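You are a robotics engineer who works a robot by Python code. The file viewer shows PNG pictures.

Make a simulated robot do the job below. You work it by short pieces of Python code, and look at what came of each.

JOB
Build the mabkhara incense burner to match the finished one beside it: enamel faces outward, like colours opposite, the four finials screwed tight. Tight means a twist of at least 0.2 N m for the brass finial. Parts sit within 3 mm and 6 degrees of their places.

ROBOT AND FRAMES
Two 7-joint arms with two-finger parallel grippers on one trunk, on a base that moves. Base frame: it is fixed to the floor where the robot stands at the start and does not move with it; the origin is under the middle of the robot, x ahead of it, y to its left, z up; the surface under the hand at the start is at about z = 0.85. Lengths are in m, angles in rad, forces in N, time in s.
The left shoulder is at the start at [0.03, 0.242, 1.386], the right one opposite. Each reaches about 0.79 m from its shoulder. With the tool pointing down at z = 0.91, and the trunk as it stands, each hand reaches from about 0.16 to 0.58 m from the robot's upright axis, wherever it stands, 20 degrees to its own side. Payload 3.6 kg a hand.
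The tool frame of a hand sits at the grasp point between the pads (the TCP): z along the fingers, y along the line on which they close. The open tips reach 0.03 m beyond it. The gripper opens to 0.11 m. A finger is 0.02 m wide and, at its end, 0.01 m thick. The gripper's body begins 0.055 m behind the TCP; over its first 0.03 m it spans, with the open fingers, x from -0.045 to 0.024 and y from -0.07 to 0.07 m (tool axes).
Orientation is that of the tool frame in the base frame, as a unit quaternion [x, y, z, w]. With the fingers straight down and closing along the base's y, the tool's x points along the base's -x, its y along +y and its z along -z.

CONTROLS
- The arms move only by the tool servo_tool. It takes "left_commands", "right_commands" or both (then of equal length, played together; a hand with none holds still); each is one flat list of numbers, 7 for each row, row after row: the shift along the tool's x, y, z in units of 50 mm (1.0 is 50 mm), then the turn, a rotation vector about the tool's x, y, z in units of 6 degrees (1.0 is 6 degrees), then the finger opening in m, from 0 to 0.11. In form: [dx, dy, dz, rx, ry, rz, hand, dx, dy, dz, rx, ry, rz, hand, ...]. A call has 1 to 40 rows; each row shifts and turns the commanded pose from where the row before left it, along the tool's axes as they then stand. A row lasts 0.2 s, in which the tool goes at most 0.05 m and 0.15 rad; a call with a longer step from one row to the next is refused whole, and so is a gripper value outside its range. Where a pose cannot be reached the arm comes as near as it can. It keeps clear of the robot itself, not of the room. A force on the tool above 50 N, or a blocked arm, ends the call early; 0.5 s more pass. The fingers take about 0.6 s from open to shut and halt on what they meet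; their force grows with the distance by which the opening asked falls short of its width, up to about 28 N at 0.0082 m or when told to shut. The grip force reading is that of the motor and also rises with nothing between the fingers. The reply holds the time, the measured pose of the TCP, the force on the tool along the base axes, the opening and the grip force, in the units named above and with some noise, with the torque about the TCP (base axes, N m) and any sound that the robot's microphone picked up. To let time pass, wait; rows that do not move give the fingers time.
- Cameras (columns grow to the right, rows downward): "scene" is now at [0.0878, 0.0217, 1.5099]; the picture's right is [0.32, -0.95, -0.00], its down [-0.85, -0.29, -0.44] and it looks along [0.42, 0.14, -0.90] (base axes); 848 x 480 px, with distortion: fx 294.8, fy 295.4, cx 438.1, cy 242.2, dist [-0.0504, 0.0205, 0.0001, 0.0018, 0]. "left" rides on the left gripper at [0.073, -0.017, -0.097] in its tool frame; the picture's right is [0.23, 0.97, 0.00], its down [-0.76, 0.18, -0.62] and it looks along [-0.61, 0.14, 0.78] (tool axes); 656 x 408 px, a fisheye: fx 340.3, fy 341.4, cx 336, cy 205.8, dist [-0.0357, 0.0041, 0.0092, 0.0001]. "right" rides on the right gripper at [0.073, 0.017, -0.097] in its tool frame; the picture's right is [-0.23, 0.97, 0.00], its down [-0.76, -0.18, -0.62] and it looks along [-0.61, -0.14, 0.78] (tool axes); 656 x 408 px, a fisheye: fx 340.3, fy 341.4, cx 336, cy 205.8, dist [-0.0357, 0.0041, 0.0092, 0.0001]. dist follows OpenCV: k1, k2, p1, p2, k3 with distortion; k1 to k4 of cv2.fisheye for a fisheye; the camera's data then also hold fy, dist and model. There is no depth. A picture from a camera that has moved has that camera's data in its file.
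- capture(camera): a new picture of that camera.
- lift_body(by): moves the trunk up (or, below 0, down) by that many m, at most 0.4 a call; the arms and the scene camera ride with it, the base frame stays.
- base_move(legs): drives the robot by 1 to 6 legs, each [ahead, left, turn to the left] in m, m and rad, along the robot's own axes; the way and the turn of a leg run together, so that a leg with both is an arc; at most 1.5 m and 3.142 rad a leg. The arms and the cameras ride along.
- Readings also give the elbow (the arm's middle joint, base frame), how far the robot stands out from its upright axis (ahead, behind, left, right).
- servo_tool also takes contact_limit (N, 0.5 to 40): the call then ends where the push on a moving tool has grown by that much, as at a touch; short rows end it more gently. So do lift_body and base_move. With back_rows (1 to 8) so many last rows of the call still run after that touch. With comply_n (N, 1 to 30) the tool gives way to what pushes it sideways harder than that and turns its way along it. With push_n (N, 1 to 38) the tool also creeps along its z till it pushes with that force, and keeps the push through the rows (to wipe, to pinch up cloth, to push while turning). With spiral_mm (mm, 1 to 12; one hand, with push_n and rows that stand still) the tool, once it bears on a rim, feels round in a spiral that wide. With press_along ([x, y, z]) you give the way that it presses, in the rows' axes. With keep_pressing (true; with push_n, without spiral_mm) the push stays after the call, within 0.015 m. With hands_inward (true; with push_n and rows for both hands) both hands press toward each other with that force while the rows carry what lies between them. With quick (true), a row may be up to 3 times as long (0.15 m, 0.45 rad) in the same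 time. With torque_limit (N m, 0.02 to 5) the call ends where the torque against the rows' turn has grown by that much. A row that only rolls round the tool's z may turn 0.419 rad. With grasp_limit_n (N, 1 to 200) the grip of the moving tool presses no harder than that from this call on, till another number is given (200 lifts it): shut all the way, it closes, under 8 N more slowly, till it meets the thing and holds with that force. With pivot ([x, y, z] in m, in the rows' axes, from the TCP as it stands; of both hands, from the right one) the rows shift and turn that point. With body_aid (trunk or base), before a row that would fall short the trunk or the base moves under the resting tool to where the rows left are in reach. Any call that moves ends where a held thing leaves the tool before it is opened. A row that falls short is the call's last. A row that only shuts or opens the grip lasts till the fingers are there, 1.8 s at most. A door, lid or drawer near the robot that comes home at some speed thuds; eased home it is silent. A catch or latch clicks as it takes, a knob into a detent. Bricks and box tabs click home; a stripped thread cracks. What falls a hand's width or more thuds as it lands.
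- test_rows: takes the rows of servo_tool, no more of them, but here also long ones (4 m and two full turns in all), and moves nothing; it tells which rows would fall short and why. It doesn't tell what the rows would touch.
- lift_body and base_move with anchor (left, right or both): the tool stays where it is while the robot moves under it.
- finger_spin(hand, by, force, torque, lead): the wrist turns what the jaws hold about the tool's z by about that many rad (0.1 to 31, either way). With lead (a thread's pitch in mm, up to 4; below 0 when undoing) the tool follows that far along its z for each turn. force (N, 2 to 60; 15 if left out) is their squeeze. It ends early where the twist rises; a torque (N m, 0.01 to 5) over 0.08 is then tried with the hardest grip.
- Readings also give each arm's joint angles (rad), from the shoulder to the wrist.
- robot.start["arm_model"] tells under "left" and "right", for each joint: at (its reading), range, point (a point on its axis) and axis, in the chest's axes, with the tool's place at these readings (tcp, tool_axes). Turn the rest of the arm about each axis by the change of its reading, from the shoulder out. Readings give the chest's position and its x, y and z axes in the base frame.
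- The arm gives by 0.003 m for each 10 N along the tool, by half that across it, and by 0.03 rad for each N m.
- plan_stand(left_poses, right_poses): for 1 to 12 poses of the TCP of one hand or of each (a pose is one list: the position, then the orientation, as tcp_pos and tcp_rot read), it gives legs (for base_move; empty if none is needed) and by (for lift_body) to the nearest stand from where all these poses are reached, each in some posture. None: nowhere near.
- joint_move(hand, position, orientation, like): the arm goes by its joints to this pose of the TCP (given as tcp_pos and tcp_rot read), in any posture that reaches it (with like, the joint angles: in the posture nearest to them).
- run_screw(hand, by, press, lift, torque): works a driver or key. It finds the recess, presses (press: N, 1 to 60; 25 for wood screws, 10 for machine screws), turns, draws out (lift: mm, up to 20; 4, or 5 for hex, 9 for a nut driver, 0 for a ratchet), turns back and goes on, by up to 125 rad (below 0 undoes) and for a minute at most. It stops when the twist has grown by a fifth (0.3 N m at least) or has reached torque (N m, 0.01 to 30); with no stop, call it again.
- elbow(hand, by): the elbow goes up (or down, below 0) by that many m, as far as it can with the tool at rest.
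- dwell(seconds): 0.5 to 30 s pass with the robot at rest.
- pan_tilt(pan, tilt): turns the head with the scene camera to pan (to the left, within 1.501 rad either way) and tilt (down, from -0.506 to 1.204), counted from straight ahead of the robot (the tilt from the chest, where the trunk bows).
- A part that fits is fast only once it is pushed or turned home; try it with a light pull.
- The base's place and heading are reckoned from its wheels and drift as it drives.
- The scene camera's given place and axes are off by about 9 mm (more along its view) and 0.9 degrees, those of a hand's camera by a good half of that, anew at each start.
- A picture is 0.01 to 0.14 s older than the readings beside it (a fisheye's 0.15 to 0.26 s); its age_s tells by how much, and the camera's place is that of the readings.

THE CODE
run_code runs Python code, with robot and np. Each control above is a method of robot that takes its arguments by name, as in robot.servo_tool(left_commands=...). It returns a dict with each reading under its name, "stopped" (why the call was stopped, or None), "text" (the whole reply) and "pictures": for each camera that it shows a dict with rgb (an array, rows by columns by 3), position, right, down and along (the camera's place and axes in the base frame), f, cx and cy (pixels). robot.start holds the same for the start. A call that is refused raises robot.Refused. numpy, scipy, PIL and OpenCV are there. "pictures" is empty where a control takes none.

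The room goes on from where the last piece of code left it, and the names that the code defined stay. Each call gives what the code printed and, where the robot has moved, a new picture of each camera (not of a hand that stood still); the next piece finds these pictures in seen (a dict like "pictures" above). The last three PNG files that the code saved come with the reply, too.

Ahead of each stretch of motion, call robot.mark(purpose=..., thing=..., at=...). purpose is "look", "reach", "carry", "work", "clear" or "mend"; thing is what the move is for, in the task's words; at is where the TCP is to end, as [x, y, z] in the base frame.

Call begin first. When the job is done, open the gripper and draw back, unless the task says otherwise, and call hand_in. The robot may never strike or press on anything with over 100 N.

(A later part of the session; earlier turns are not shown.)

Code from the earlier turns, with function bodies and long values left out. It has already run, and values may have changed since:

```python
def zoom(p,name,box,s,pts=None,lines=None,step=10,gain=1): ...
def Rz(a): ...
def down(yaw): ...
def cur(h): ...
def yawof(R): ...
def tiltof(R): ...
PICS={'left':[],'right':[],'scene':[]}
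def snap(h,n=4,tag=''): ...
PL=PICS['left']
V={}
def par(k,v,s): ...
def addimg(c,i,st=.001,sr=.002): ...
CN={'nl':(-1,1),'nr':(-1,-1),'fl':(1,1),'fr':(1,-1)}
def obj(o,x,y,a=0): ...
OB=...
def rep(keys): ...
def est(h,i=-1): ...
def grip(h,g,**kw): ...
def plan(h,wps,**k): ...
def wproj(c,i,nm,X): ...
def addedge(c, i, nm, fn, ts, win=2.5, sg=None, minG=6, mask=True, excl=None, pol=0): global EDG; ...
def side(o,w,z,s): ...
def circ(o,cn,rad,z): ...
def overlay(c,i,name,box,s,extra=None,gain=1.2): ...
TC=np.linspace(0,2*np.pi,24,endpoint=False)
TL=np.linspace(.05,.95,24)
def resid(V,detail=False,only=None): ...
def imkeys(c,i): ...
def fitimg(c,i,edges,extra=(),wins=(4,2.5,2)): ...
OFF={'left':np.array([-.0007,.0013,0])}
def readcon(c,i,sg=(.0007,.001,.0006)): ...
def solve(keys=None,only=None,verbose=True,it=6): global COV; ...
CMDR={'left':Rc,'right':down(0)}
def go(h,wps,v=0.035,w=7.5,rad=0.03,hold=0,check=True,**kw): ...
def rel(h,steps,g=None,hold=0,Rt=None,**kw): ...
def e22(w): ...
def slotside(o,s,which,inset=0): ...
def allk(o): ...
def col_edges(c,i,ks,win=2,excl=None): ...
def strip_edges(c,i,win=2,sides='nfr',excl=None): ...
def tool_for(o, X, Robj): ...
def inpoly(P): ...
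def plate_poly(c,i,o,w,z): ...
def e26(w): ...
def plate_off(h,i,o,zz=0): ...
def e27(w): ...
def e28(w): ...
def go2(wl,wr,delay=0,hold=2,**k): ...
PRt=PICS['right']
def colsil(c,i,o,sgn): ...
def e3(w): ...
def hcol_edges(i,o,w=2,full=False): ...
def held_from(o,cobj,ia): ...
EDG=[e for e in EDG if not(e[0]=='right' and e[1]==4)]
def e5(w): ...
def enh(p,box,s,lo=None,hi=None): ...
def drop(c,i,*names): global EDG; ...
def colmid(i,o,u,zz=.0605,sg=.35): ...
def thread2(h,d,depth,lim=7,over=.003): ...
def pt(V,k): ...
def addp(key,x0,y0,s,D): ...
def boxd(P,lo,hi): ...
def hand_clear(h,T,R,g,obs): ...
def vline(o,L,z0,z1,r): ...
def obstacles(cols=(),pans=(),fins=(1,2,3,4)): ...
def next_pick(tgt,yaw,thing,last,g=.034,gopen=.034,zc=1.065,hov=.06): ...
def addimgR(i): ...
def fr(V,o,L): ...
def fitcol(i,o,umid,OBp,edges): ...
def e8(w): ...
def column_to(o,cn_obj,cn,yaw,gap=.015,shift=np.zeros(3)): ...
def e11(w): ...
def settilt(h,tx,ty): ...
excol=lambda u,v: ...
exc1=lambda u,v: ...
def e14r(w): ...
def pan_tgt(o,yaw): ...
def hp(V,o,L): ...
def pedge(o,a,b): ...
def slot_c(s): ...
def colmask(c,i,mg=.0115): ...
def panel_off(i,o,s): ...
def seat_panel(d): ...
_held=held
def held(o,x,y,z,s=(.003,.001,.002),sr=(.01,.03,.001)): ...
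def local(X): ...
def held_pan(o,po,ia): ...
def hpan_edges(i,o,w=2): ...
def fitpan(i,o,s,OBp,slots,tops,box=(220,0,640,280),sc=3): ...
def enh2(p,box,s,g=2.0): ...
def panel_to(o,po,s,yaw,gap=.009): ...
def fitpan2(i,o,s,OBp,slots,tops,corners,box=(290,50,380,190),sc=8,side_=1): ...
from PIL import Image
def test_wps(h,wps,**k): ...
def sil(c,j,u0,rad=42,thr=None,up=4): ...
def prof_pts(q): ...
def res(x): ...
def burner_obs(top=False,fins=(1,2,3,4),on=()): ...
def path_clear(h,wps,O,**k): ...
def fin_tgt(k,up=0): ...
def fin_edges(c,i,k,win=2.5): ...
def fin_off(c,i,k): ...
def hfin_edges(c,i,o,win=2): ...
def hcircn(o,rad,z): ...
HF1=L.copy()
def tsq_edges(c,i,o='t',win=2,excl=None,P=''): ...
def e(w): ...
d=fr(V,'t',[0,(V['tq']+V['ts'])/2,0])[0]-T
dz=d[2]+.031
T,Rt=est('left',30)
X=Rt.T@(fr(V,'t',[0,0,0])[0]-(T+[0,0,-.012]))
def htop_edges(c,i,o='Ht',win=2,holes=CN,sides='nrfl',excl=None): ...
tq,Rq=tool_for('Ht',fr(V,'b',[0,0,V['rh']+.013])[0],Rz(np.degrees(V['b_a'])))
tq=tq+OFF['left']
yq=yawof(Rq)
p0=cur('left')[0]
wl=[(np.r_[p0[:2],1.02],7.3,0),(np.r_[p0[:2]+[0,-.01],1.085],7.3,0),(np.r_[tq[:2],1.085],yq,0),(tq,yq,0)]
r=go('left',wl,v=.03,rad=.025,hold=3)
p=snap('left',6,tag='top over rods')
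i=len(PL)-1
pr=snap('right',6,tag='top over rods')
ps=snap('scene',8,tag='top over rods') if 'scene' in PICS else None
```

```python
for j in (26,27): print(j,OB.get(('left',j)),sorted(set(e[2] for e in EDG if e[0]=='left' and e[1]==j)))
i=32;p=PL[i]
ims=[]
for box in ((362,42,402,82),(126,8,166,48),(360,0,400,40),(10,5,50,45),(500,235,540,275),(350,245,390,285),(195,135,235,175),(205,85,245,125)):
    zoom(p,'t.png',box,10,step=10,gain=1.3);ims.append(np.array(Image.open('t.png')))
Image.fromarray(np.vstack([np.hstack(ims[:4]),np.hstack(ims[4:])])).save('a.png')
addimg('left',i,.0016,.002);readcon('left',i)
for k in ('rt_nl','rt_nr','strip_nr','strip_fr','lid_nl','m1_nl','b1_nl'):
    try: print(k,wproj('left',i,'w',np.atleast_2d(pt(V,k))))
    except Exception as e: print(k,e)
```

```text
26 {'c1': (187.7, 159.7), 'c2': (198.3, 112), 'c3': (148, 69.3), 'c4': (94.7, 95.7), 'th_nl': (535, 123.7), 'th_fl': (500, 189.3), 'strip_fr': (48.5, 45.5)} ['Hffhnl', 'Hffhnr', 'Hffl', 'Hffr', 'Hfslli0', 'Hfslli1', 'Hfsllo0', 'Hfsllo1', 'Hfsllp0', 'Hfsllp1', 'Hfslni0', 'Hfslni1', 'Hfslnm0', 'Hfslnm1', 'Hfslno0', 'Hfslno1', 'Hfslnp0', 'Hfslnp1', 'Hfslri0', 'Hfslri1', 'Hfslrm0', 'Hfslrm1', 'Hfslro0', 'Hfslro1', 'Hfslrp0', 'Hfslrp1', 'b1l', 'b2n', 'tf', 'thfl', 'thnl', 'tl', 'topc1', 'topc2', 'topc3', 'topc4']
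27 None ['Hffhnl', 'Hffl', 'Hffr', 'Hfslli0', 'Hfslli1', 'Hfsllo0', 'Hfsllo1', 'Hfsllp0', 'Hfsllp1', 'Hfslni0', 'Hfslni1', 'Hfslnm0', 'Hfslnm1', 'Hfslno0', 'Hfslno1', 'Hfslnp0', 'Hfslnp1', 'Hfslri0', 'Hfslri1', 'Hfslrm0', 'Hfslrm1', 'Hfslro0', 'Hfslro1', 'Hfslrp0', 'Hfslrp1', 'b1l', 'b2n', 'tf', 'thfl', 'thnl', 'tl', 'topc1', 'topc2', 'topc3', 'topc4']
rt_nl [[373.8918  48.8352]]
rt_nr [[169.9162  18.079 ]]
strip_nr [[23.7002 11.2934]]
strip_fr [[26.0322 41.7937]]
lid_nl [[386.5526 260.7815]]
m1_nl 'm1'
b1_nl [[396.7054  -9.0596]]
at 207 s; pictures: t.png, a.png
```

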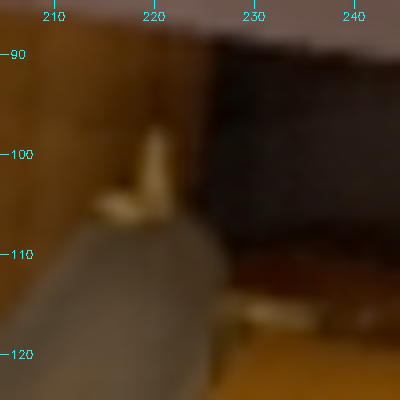

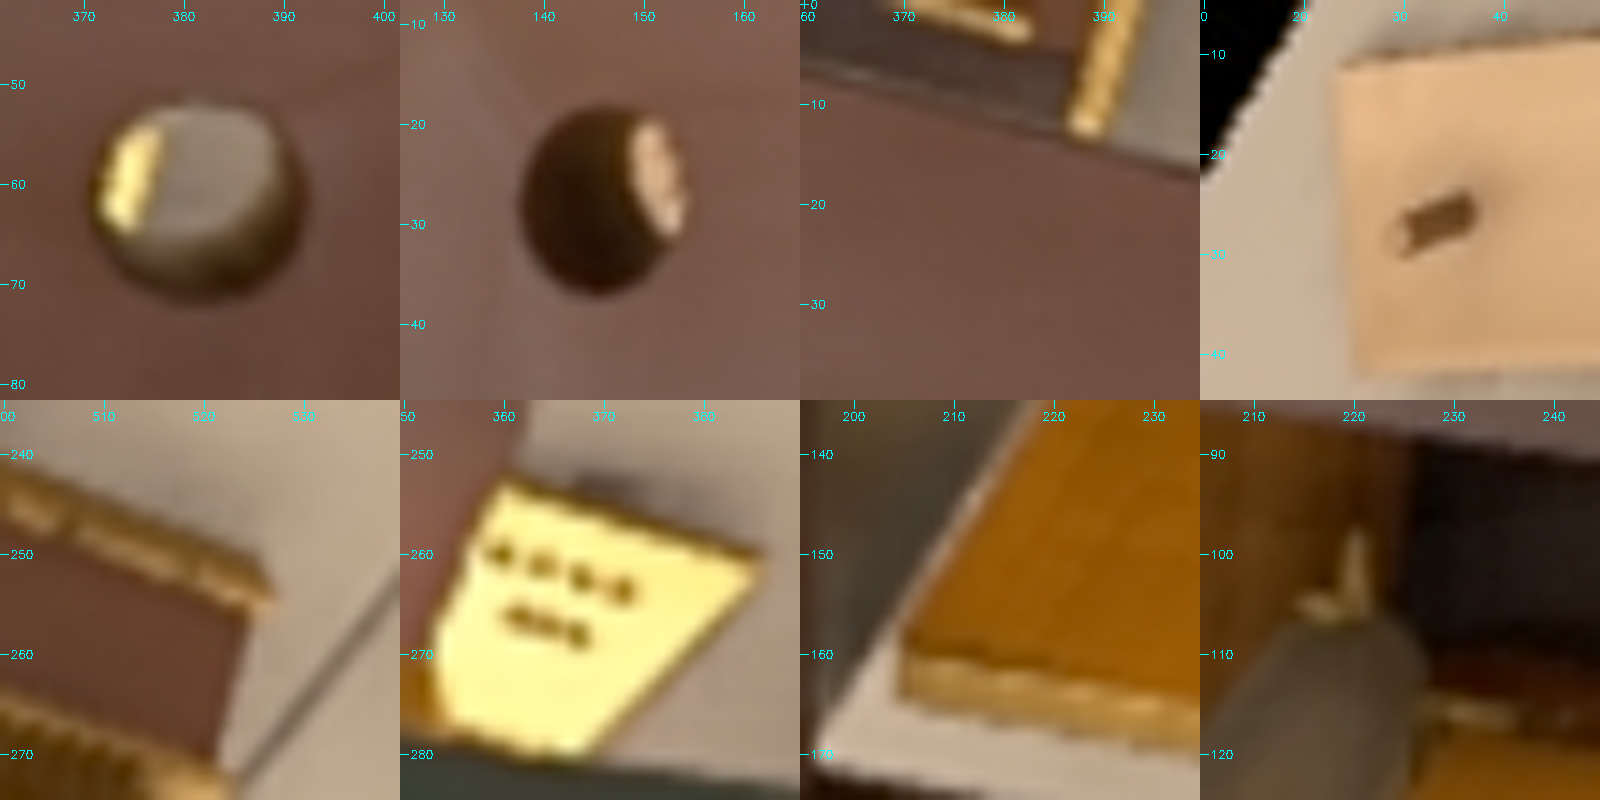

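```python
OB[('left',i)]={'strip_nr':(23.3,11.3),'strip_fr':(25.3,42),'lid_nl':(386.5,260.7)}
solve(imkeys('left',i),only={('left',i)})
PP=plate_poly('left',i,'Ht','ts','tt')
hole=wproj('left',i,'H',circ('Ht','nl',.0022,0.005)(V,np.linspace(0,6.28,20)))
ex=lambda u,v:(v>11 and not(370<u<382 and 55<v<63))
def e(w):
    addedge('left',i,'b1l',side('b','bs','bh1','l'),np.linspace(0,1,160),min(w,2),excl=ex)
    addedge('left',i,'b2n',side('b','bs2','bh2','n'),np.linspace(0,1,100),min(w,2),excl=lambda u,v:not(368<u<381 and v<6))
    htop_edges('left',i,win=2)
fitimg('left',i,e,extra=allk('Ht'),wins=(2,2))
overlay('left',i,'a.png',(340,0,420,80),12,extra=[('w',circ('b','nl','rtr','rh')(V,np.linspace(0,6.3,20))),('w',side('b','bs','bh1','l')(V,np.linspace(0,1,20)))])
d,ang,c=plate_off('left',i,'Ht')
resid(V,True,only={('left',i)})
```

```text
rms 0.41 med 0.31 prior chi2 0.6
rms 0.77 med 0.27 prior chi2 0.9
rms 0.54 med 0.27 prior chi2 1.0
left#32_t0=-0.22±0.51  left#32_t1=0.64±0.35  left#32_t2=-0.67±0.45  left#32_r0=-0.00±0.08  left#32_r1=-0.05±0.10  left#32_r2=-0.03±0.07  Ht_X=0.19±0.04  Ht_Y=-44.33±0.03  Ht_Z=31.83±0.06  Ht_r0=-0.17±0.08  Ht_r1=-0.06±0.06  Ht_r2=0.08±0.04
T [ 325.425   136.2575 1064.8189] read-T [-1.125   0.4425 -0.1189]
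per hole [[  0.4124  -1.2394 -13.1654]
 [  0.3845  -1.243  -13.2142]
 [  0.416   -1.2673 -13.1488]
 [  0.3881  -1.2709 -13.1976]] 
mean [  0.4002  -1.2551 -13.1815] yaw -0.01754903624771595
at 207 s; pictures: a.png
```

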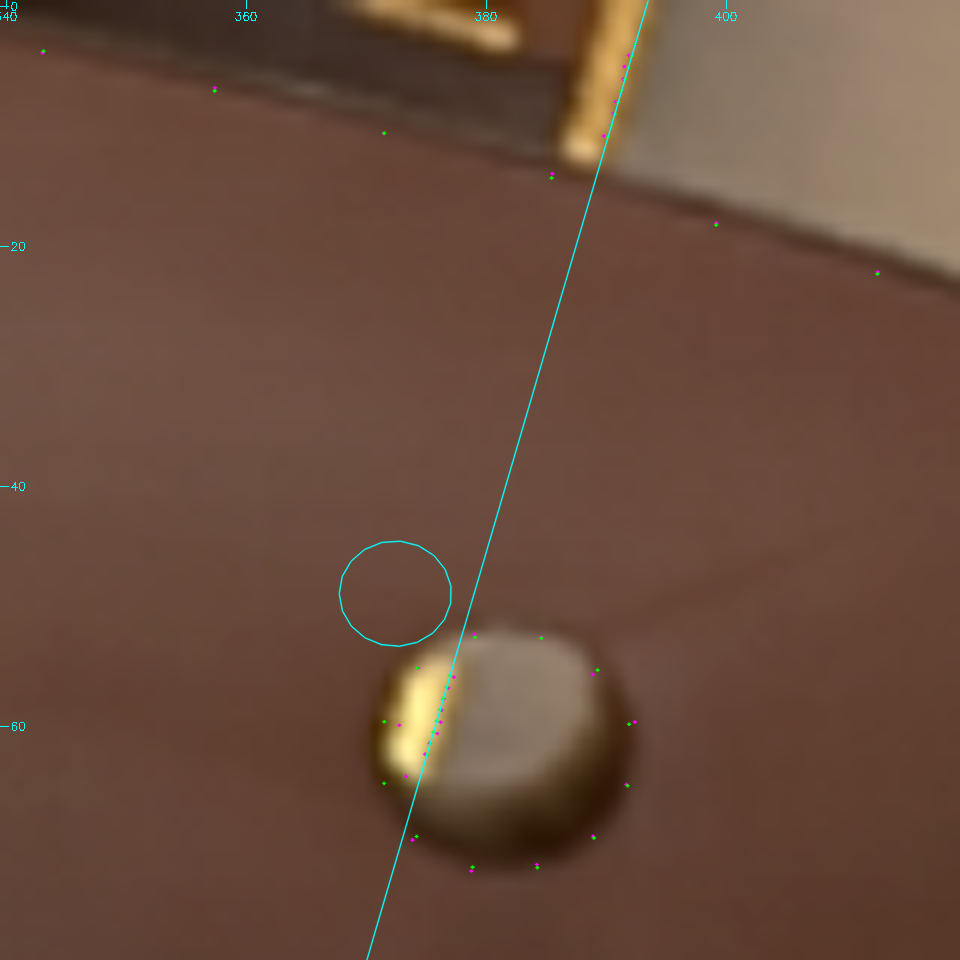

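```python
dz=d[2]+.002
r=rel('left',[[d[0]*.6,d[1]*.6,dz*.45],[d[0]*.4,d[1]*.4,dz*.35],[0,0,dz*.2]],hold=3,contact_limit=5)
p=snap('left',8,tag='top near tips');i=len(PL)-1
ims=[]
for box in ((362,42,402,82),(126,8,166,48),(360,0,400,40),(5,10,45,50),(500,235,540,275),(350,250,390,290)):
    zoom(p,'t.png',box,12,step=10,gain=1.3);ims.append(np.array(Image.open('t.png')))
Image.fromarray(np.vstack([np.hstack(ims[:3]),np.hstack(ims[3:])])).save('a.png')
```

```text
t 208.2 stop None | pos [0.325, 0.1349, 1.0556] F [-0.4, -0.2, -1.5] T [0.08, 0.01, -0.01] w 0.0388 gf 28.5 j7 2.218
    ['left_mean force: [0.09, -0.13, -0.91]', 'right_mean force: [0.11, 0.29, -0.87]', "left joints allow a turn about the tool's z of: [5.411, -0.698]"]
left 33 top near tips camTCP [0.3256 0.1343 1.0539] read-cam mm [-0.622   0.6459  1.7206] yaw 7.42 tilt [-0.1675 -0.2534]
at 208 s; pictures: scene, left, t.png, a.png
```

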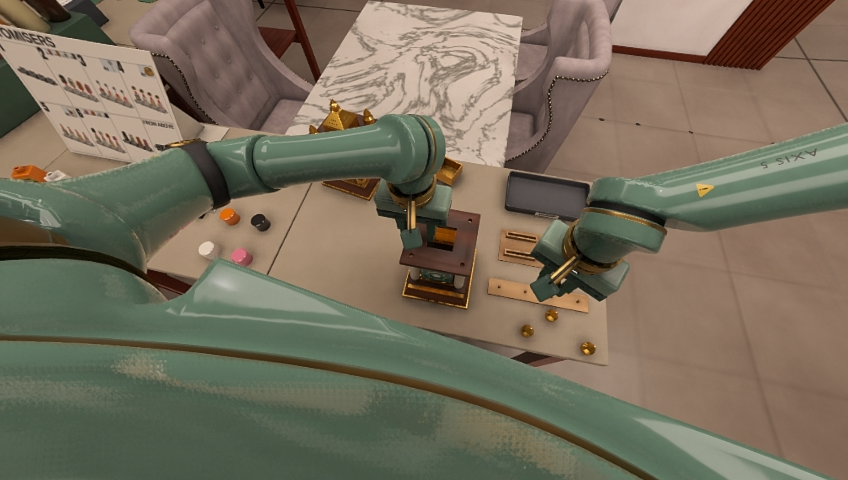

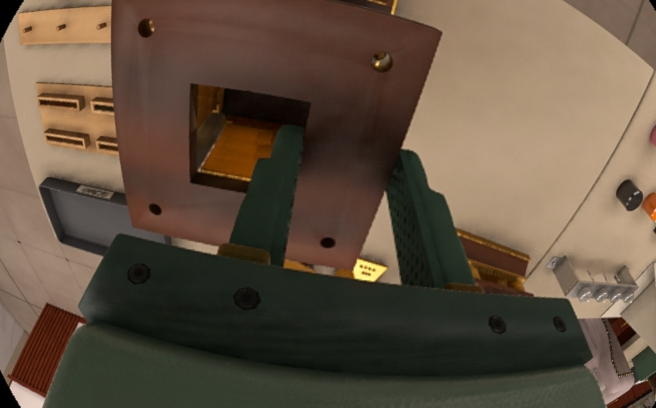

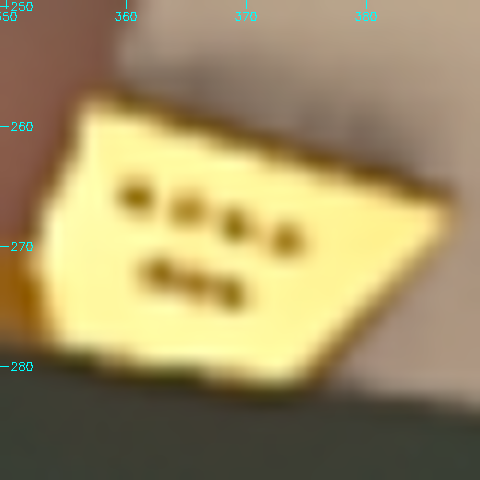

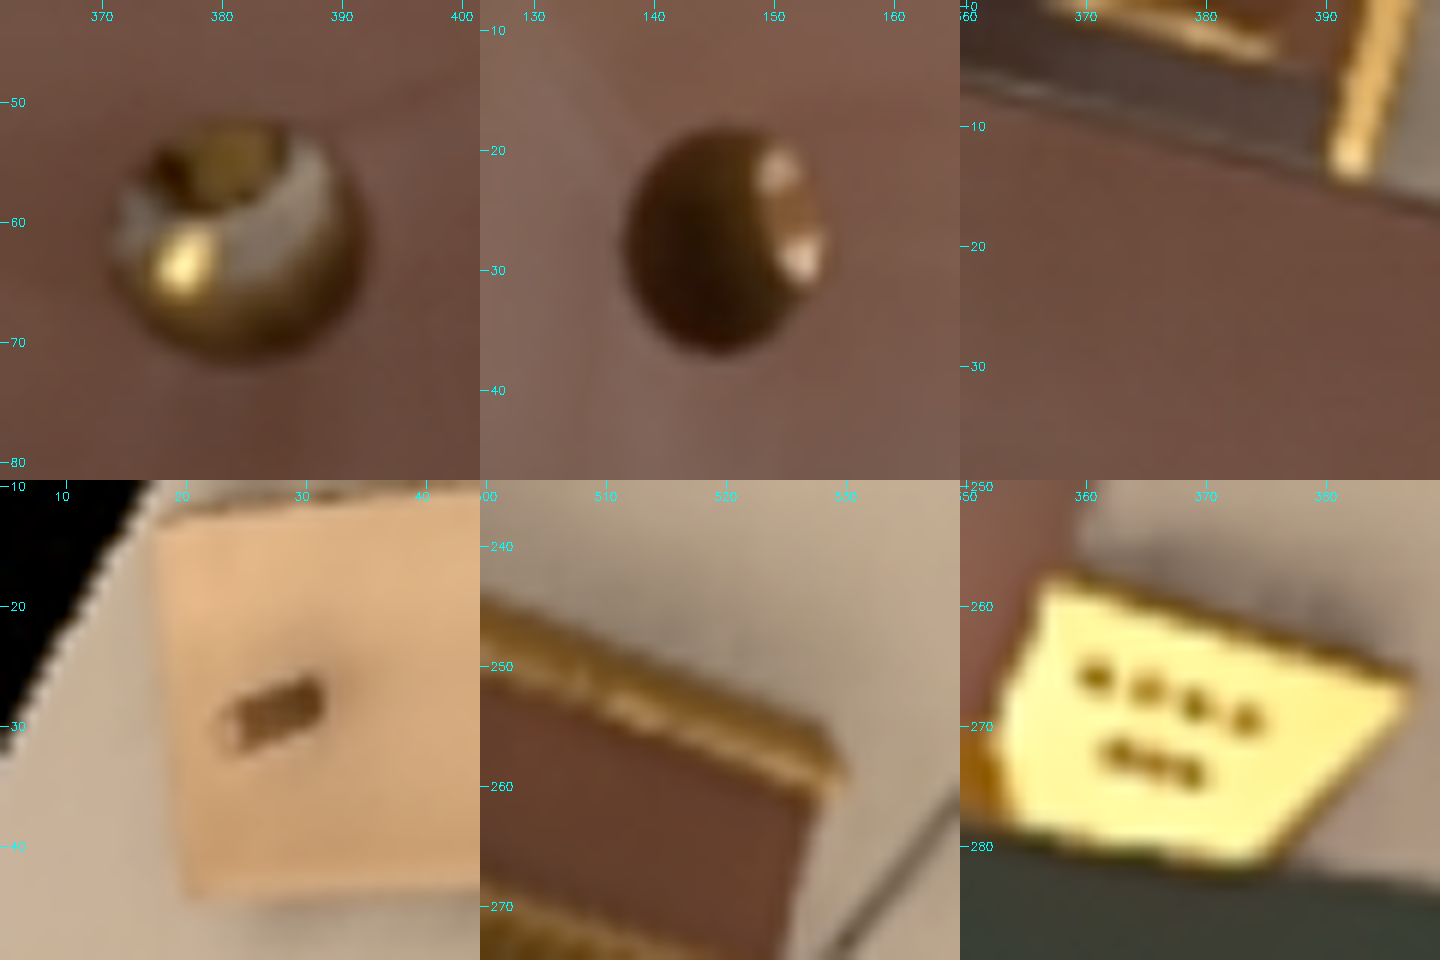

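```python
addimg('left',i,.0016,.002);readcon('left',i)
OB[('left',i)]={'strip_nr':(17.3,13),'strip_fr':(19.8,44.5),'lid_nl':(387.7,266.3)}
ex=lambda u,v:(v>13)
def e(w):
    addedge('left',i,'b1l',side('b','bs','bh1','l'),np.linspace(0,1,160),min(w,2),excl=ex)
    addedge('left',i,'b2n',side('b','bs2','bh2','n'),np.linspace(0,1,100),min(w,2),excl=lambda u,v:not(368<u<384 and v<7))
solve(imkeys('left',i),only={('left',i)})
fitimg('left',i,e,wins=(2,2))
d,ang,c=plate_off('left',i,'Ht')
tt_=np.linspace(0,6.3,20)
ims=[]
for k,box in(('nl',(362,42,402,82)),('nr',(130,8,170,48))):
    overlay('left',i,'t.png',box,20,extra=[('w',circ('b',k,'rtr','rh')(V,tt_)),('w',circ('b',k,.0025,V['rh']-.0007)(V,tt_)),('H',circ('Ht',k,'thr',0)(V,tt_))],gain=1.6);ims.append(np.array(Image.open('t.png')))
Image.fromarray(np.hstack(ims)).save('a.png')
print(wproj('left',i,'w',np.array([pt(V,'rt_nl'),pt(V,'rt_nr')])))
```

```text
rms 0.45 med 0.4 prior chi2 2.0
rms 0.34 med 0.28 prior chi2 2.0
rms 0.34 med 0.22 prior chi2 2.0
left#33_t0=0.18±0.49  left#33_t1=0.40±0.34  left#33_t2=1.07±0.44  left#33_r0=0.13±0.08  left#33_r1=-0.05±0.10  left#33_r2=0.01±0.07
T [ 325.7982  134.6533 1054.9541] read-T [-0.7982  0.2467  0.6459]
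per hole [[ 0.0784  0.3577 -3.3566]
 [-0.029   0.3438 -3.2535]
 [ 0.0923  0.2501 -3.2337]
 [-0.0151  0.2363 -3.1306]] 
mean [ 0.0316  0.297  -3.2436] yaw -0.06755901612109741
[[378.7029  54.8051]
 [160.9059  22.0128]]
at 208 s; pictures: t.png, a.png
```

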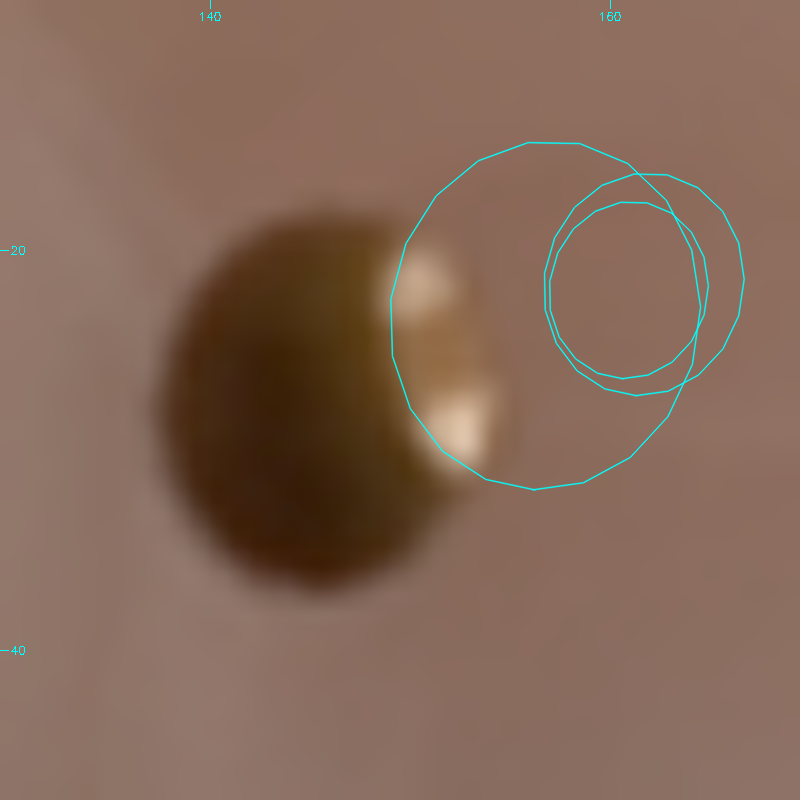

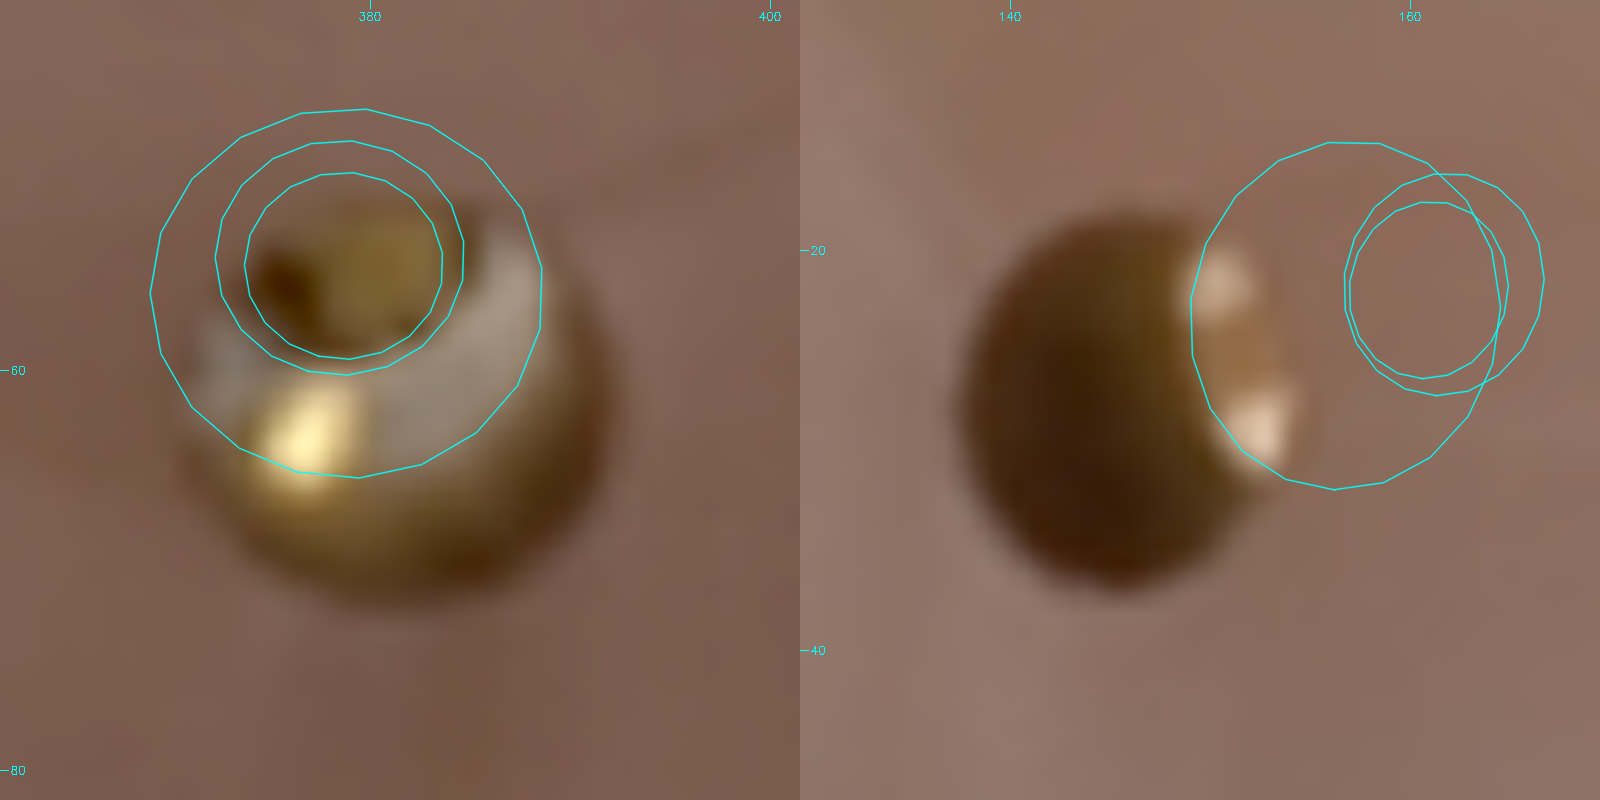

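```python
p0=cur('left')[0];dd=np.array([-.0001,.0005])
steps=[[dd[0],dd[1],-.001],[0,0,-.002],[0,0,-.003]]+[[0,0,-.004]]*3+[[0,0,-.003]]*2+[[0,0,-.002]]*3
r=rel('left',steps,contact_limit=7,hold=1)
m=cur('left')[0]-p0;print('moved',m*1000,'underside above table',(V['rh']+.0032+m[2])*1000)
p=snap('left',6,tag='top down');i=len(PL)-1
zoom(p,'a.png',(0,0,656,408),2,step=50,gain=1.2)
pr=snap('right',6,tag='top down');zoom(pr,'b.png',(430,0,656,220),5,step=20,gain=1.3)
```

```text
t 211.1 stop stopped in row 12 (left hand): the force on the tool changed by as much as was asked; the commanded pose now lies on the row's line, as far along as the tool got | pos [0.3259, 0.1362, 1.0289] F [-0.1, -0.4, -1.5] T [0.04, 0.0, -0.03] w 0.0388 gf 28.0 j7 2.138
    ["left joints allow a turn about the tool's z of: [5.236, -0.873]", "stopped in row 12 (left hand): the force on the tool changed by as much as was asked; the commanded pose now lies on the row's line, as far along as the tool got"]
moved [  0.9   1.3 -26.7] underside above table 145.7577690421508
left 34 top down camTCP [0.3274 0.1337 1.0281] read-cam mm [-1.5258  2.5294  0.8148] yaw 7.38 tilt [-0.1177 -0.1547]
right 33 top down camTCP [ 0.2994 -0.1107  1.07  ] read-cam mm [ 1.1776  0.3723 -1.2406] yaw -19.92 tilt [0.0543 0.1671]
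at 211 s; pictures: scene, left, a.png, b.png
```

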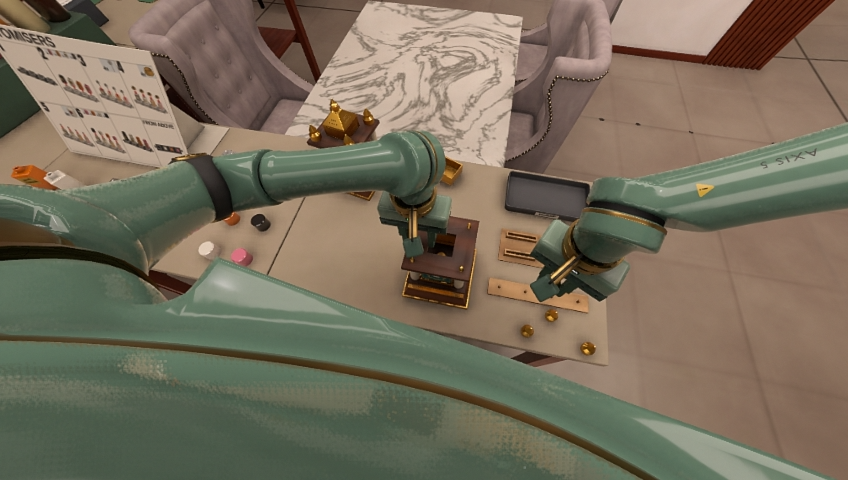

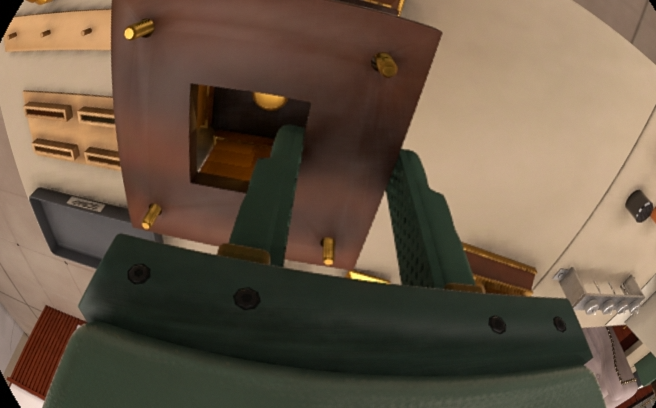

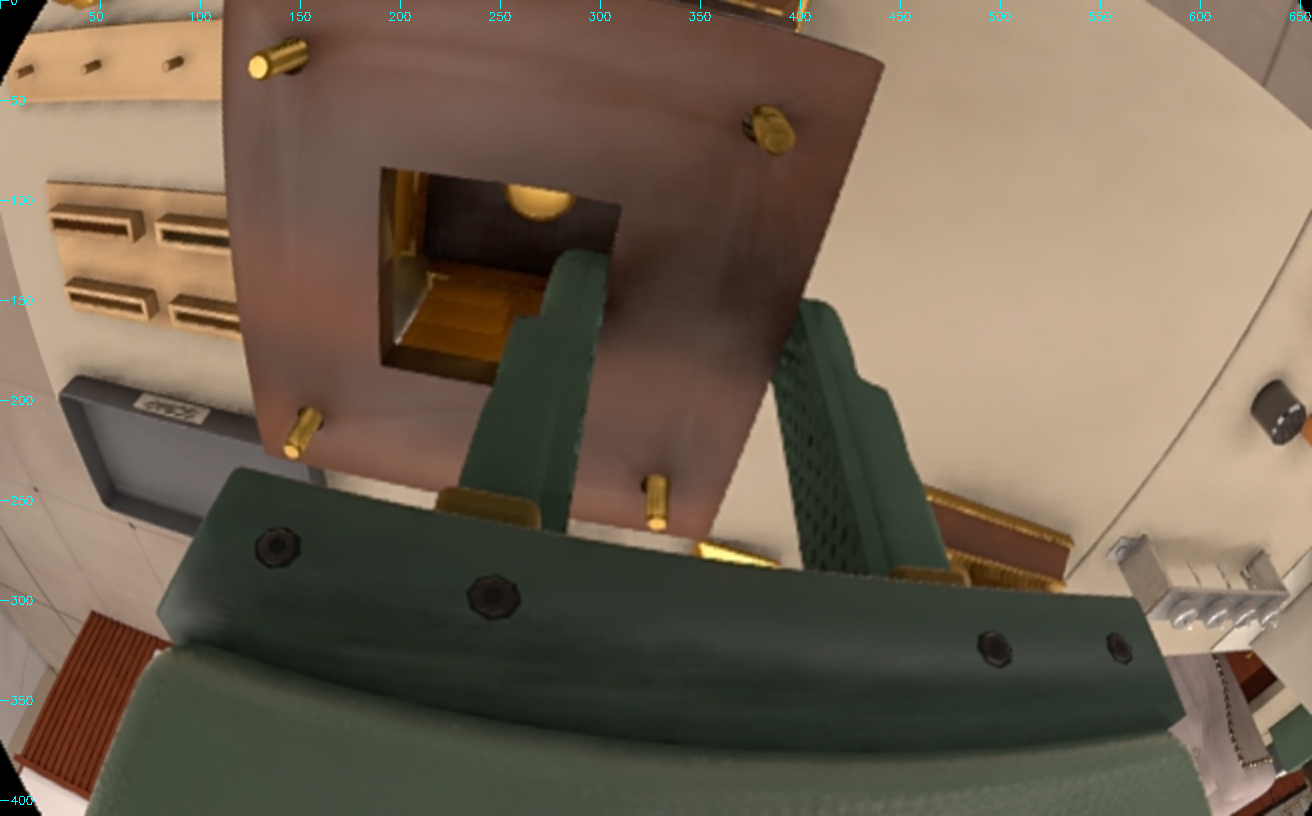

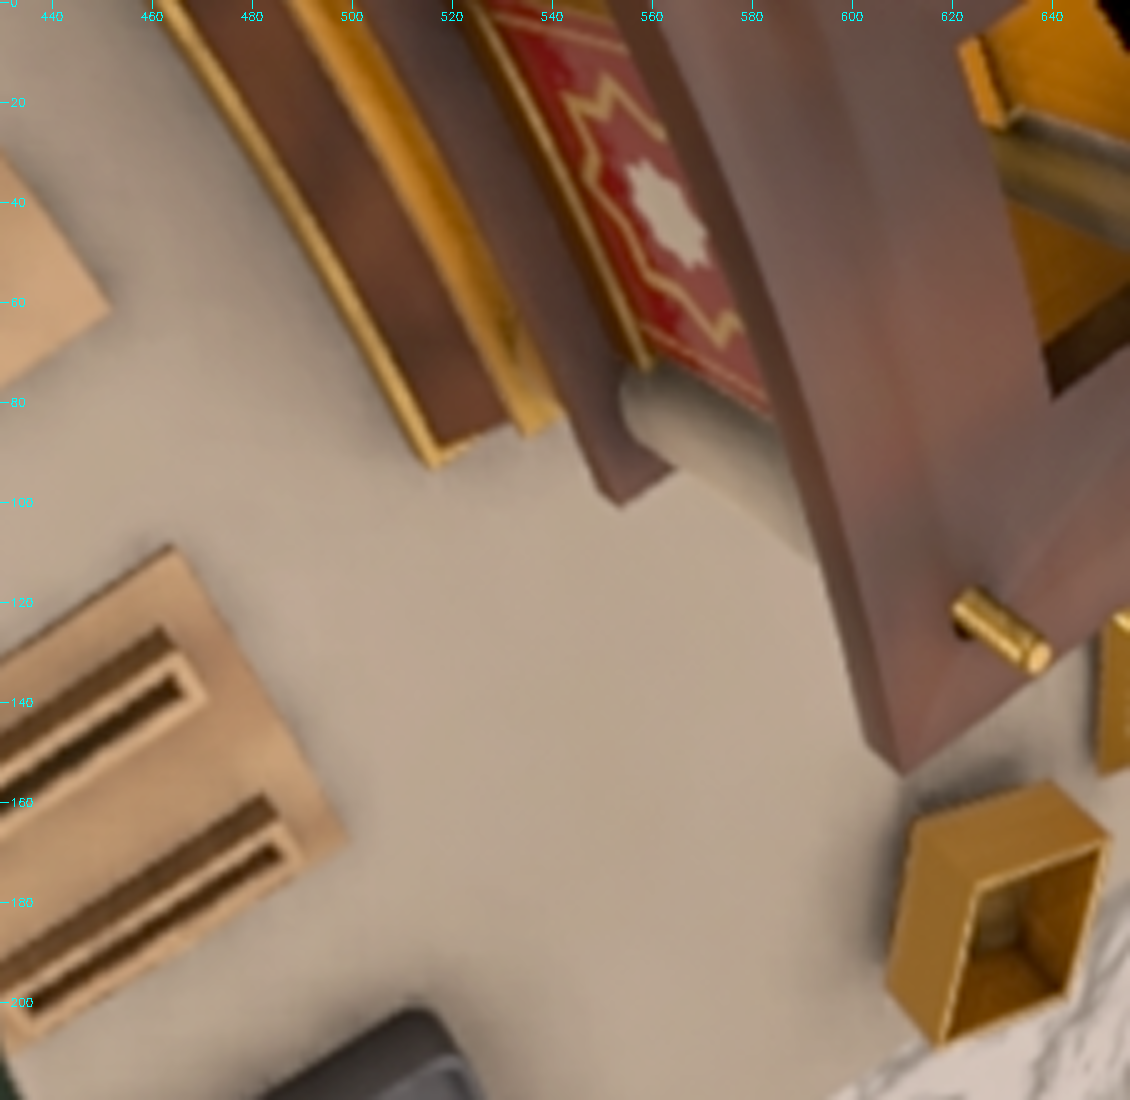

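```python
i=34;addimg('left',i,.0016,.002);readcon('left',i)
OB[('left',i)]={'rt_nr':(129.3,34),'rt_nl':(388.3,69),'rt_fr':(145.3,226),'rt_fl':(328.3,262)}
solve(imkeys('left',i),only={('left',i)})
def e(w):
    for k in CN: addedge('left',i,'rtop'+k,circ('b',k,'rtr','rh'),TC[::2],1.5,sg=.3)
    htop_edges('left',i,win=2,holes=[])
fitimg('left',i,e,extra=allk('Ht'),wins=(2,2))
d,ang,c=plate_off('left',i,'Ht');print('plate underside',(V['rh']-d[2])*1000,'top',(V['rh']-d[2]+V['tt'])*1000)
obj('U',c[0],c[1],np.degrees(V['b_a']-ang));par('Uz',V['rh']-d[2],.0005)
overlay('left',i,'a.png',(100,0,450,280),4)
```

```text
rms 0.99 med 0.39 prior chi2 1.4
rms 0.53 med 0.23 prior chi2 1.2
rms 0.51 med 0.27 prior chi2 1.6
left#34_t0=-0.63±0.07  left#34_t1=0.94±0.06  left#34_t2=0.53±0.12  left#34_r0=-0.04±0.08  left#34_r1=0.06±0.07  left#34_r2=-0.06±0.04  Ht_X=0.20±0.05  Ht_Y=-44.37±0.05  Ht_Z=31.86±0.08  Ht_r0=-0.21±0.12  Ht_r1=-0.04±0.09  Ht_r2=0.07±0.06
T [ 326.7922  134.6152 1028.6155] read-T [-0.8922  1.5848  0.2845]
per hole [[-0.8639  0.4015 22.9104]
 [-0.8131  0.408  22.9771]
 [-0.87    0.4522 23.1665]
 [-0.8192  0.4587 23.2332]] 
mean [-0.8416  0.4301 23.0718] yaw 0.03187921927434688
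plate underside 146.1859836775273 top 155.79829587501186
at 211 s; pictures: a.png
```

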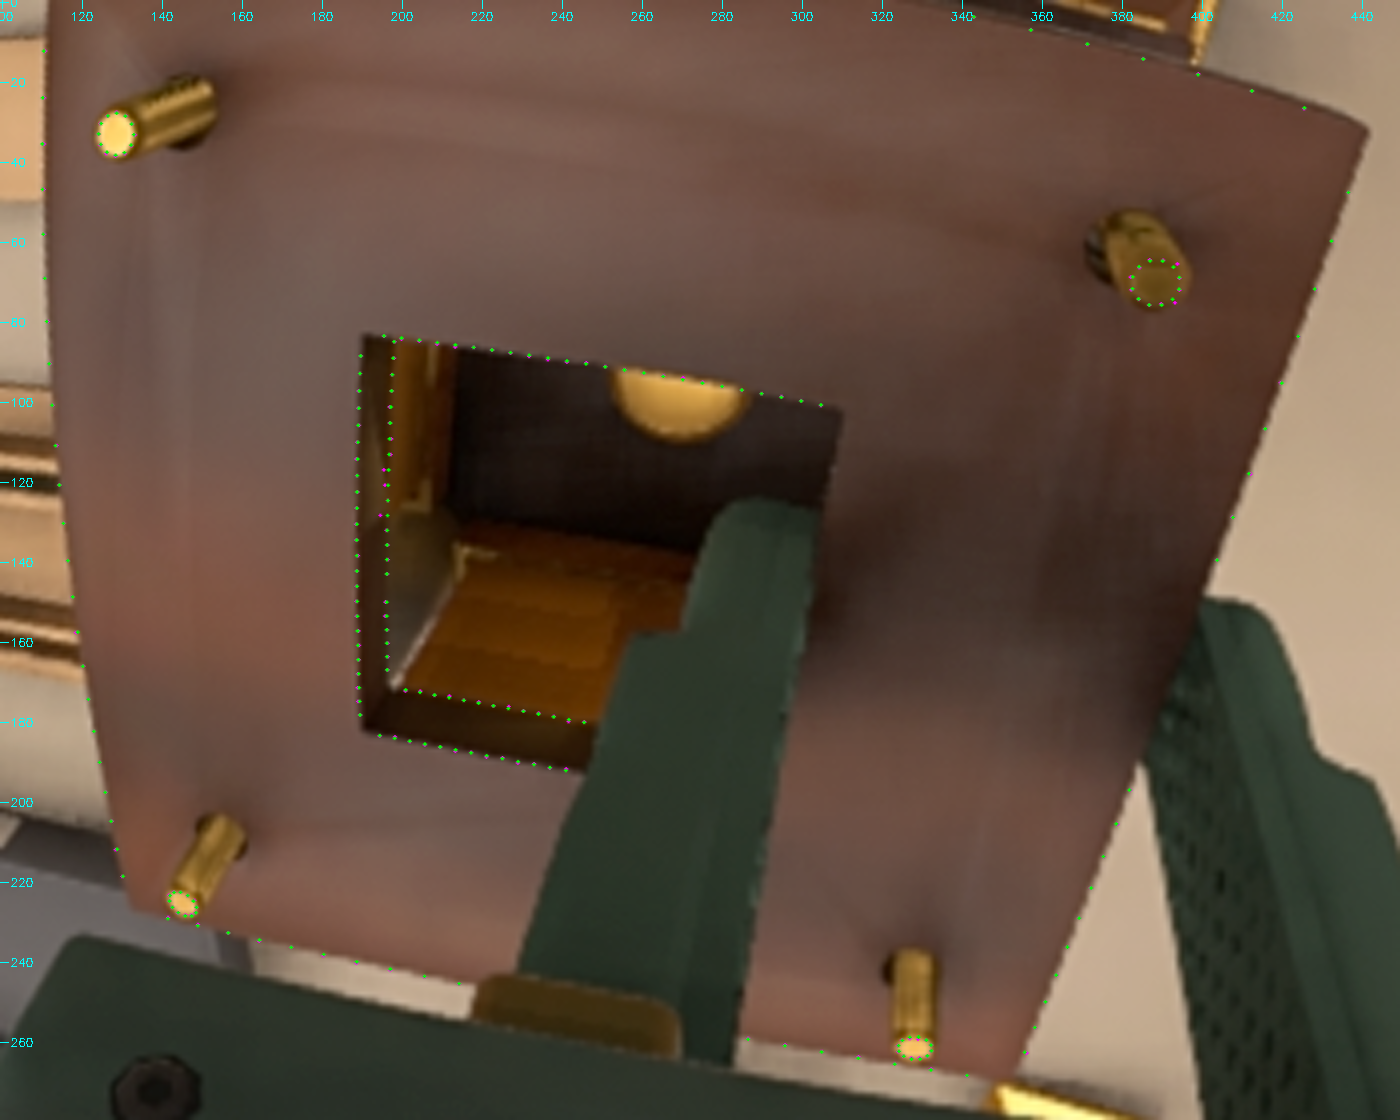

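```python
def rod_tgt(k,yaw,L,gap): return pt(V,'rt_'+k)+[0,0,gap]-down(yaw)@L+OFF['right']
p0=cur('left')[0];pr0=cur('right')[0]
robot.mark(purpose='clear',thing='top plate',at=[.34,.36,1.08])
grip('left',.054)
wl=[(np.r_[p0[:2],1.085],7.3,.054),(np.array([.34,.36,1.085]),7.3,.054)]
tg=rod_tgt('nr',-20,HF1,.005);print(tg)
wr=[(np.r_[tg[:2],1.075],-20,0),(tg,-20,0)]
print(len(plan('left',wl,rad=.02))//7,len(plan('right',wr,rad=.012))//7)
a=plan('left',wl,rad=.02);p_=p0.copy()
for n in range(len(a)//7): p_=p_+CMDR['left']@np.array(a[7*n:7*n+3])*.05;print(n,p_.round(3))
```

```text
t 211.6 stop None | pos [0.3254, 0.1358, 1.0285] F [-0.2, 0.2, 0.5] T [0.02, 0.01, 0.0] w 0.0536 gf 0.0 j7 2.14
    ['left_mean force: [-0.24, 0.21, -0.6]', 'right_mean force: [-0.18, 0.09, -1.13]', "left joints allow a turn about the tool's z of: [5.236, -0.873]"]
[0.2904 0.0402 1.0581]
10 7
0 [0.326 0.136 1.039]
1 [0.326 0.136 1.063]
2 [0.328 0.156 1.085]
3 [0.33  0.19  1.085]
4 [0.332 0.224 1.085]
5 [0.334 0.258 1.085]
6 [0.336 0.292 1.085]
7 [0.338 0.326 1.085]
8 [0.34  0.35  1.085]
9 [0.34  0.36  1.085]
at 212 s; pictures: scene, left
```

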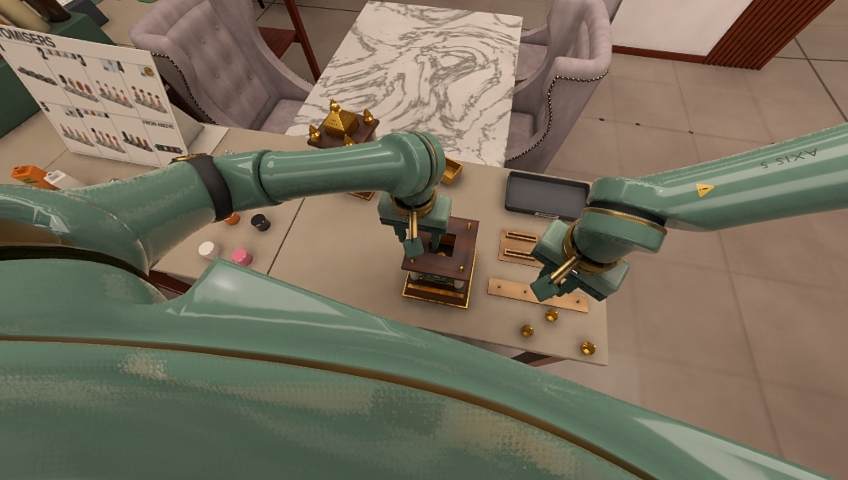

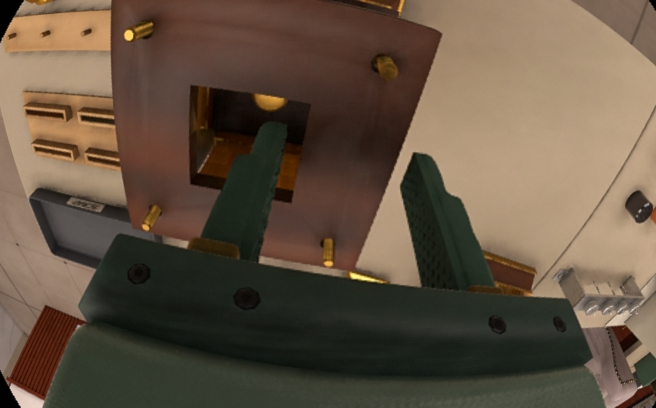

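```python
robot.mark(purpose='carry',thing='brass finial',at=[float(tg[0]),float(tg[1]),float(tg[2]-.006)])
r=go2(wl,wr,delay=4,rad=.015,hold=3)
p=snap('right',8,tag='fin1 over nr');i=len(PRt)-1
zoom(p,'a.png',(0,0,656,408),2,step=50,gain=1.2)
pl=snap('left',4,tag='parked')
```

```text
t 214.5 stop None | pos [0.3408, 0.3602, 1.0839] F [-0.3, 0.4, -0.4] T [-0.02, -0.01, -0.02] w 0.0536 gf 0.1 j7 1.447
    ['left_mean force: [-0.14, 0.19, -0.07]', 'right_mean force: [0.13, 0.0, -0.65]', "left joints allow a turn about the tool's z of: [4.538, -1.571]", "right joints allow a turn about the tool's z of: [4.887, -1.745]"]
t 214.5 stop None | pos [0.2905, 0.039, 1.0586] F [-0.5, -0.8, -0.4] T [-0.01, -0.02, 0.01] w 0.0245 gf 28.1 j7 -1.213
    ['left_mean force: [-0.14, 0.19, -0.07]', 'right_mean force: [0.13, 0.0, -0.65]', "left joints allow a turn about the tool's z of: [4.538, -1.571]", "right joints allow a turn about the tool's z of: [4.887, -1.745]"]
right 34 fin1 over nr camTCP [0.2899 0.0393 1.0581] read-cam mm [ 0.6491 -0.3036  0.5308] yaw -19.83 tilt [0.0328 0.094 ]
left 35 parked camTCP [0.3415 0.3587 1.0846] read-cam mm [-0.6749  1.5304 -0.6669] yaw 7.40 tilt [-0.0831 -0.2881]
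at 215 s; pictures: scene, right, left, a.png
```

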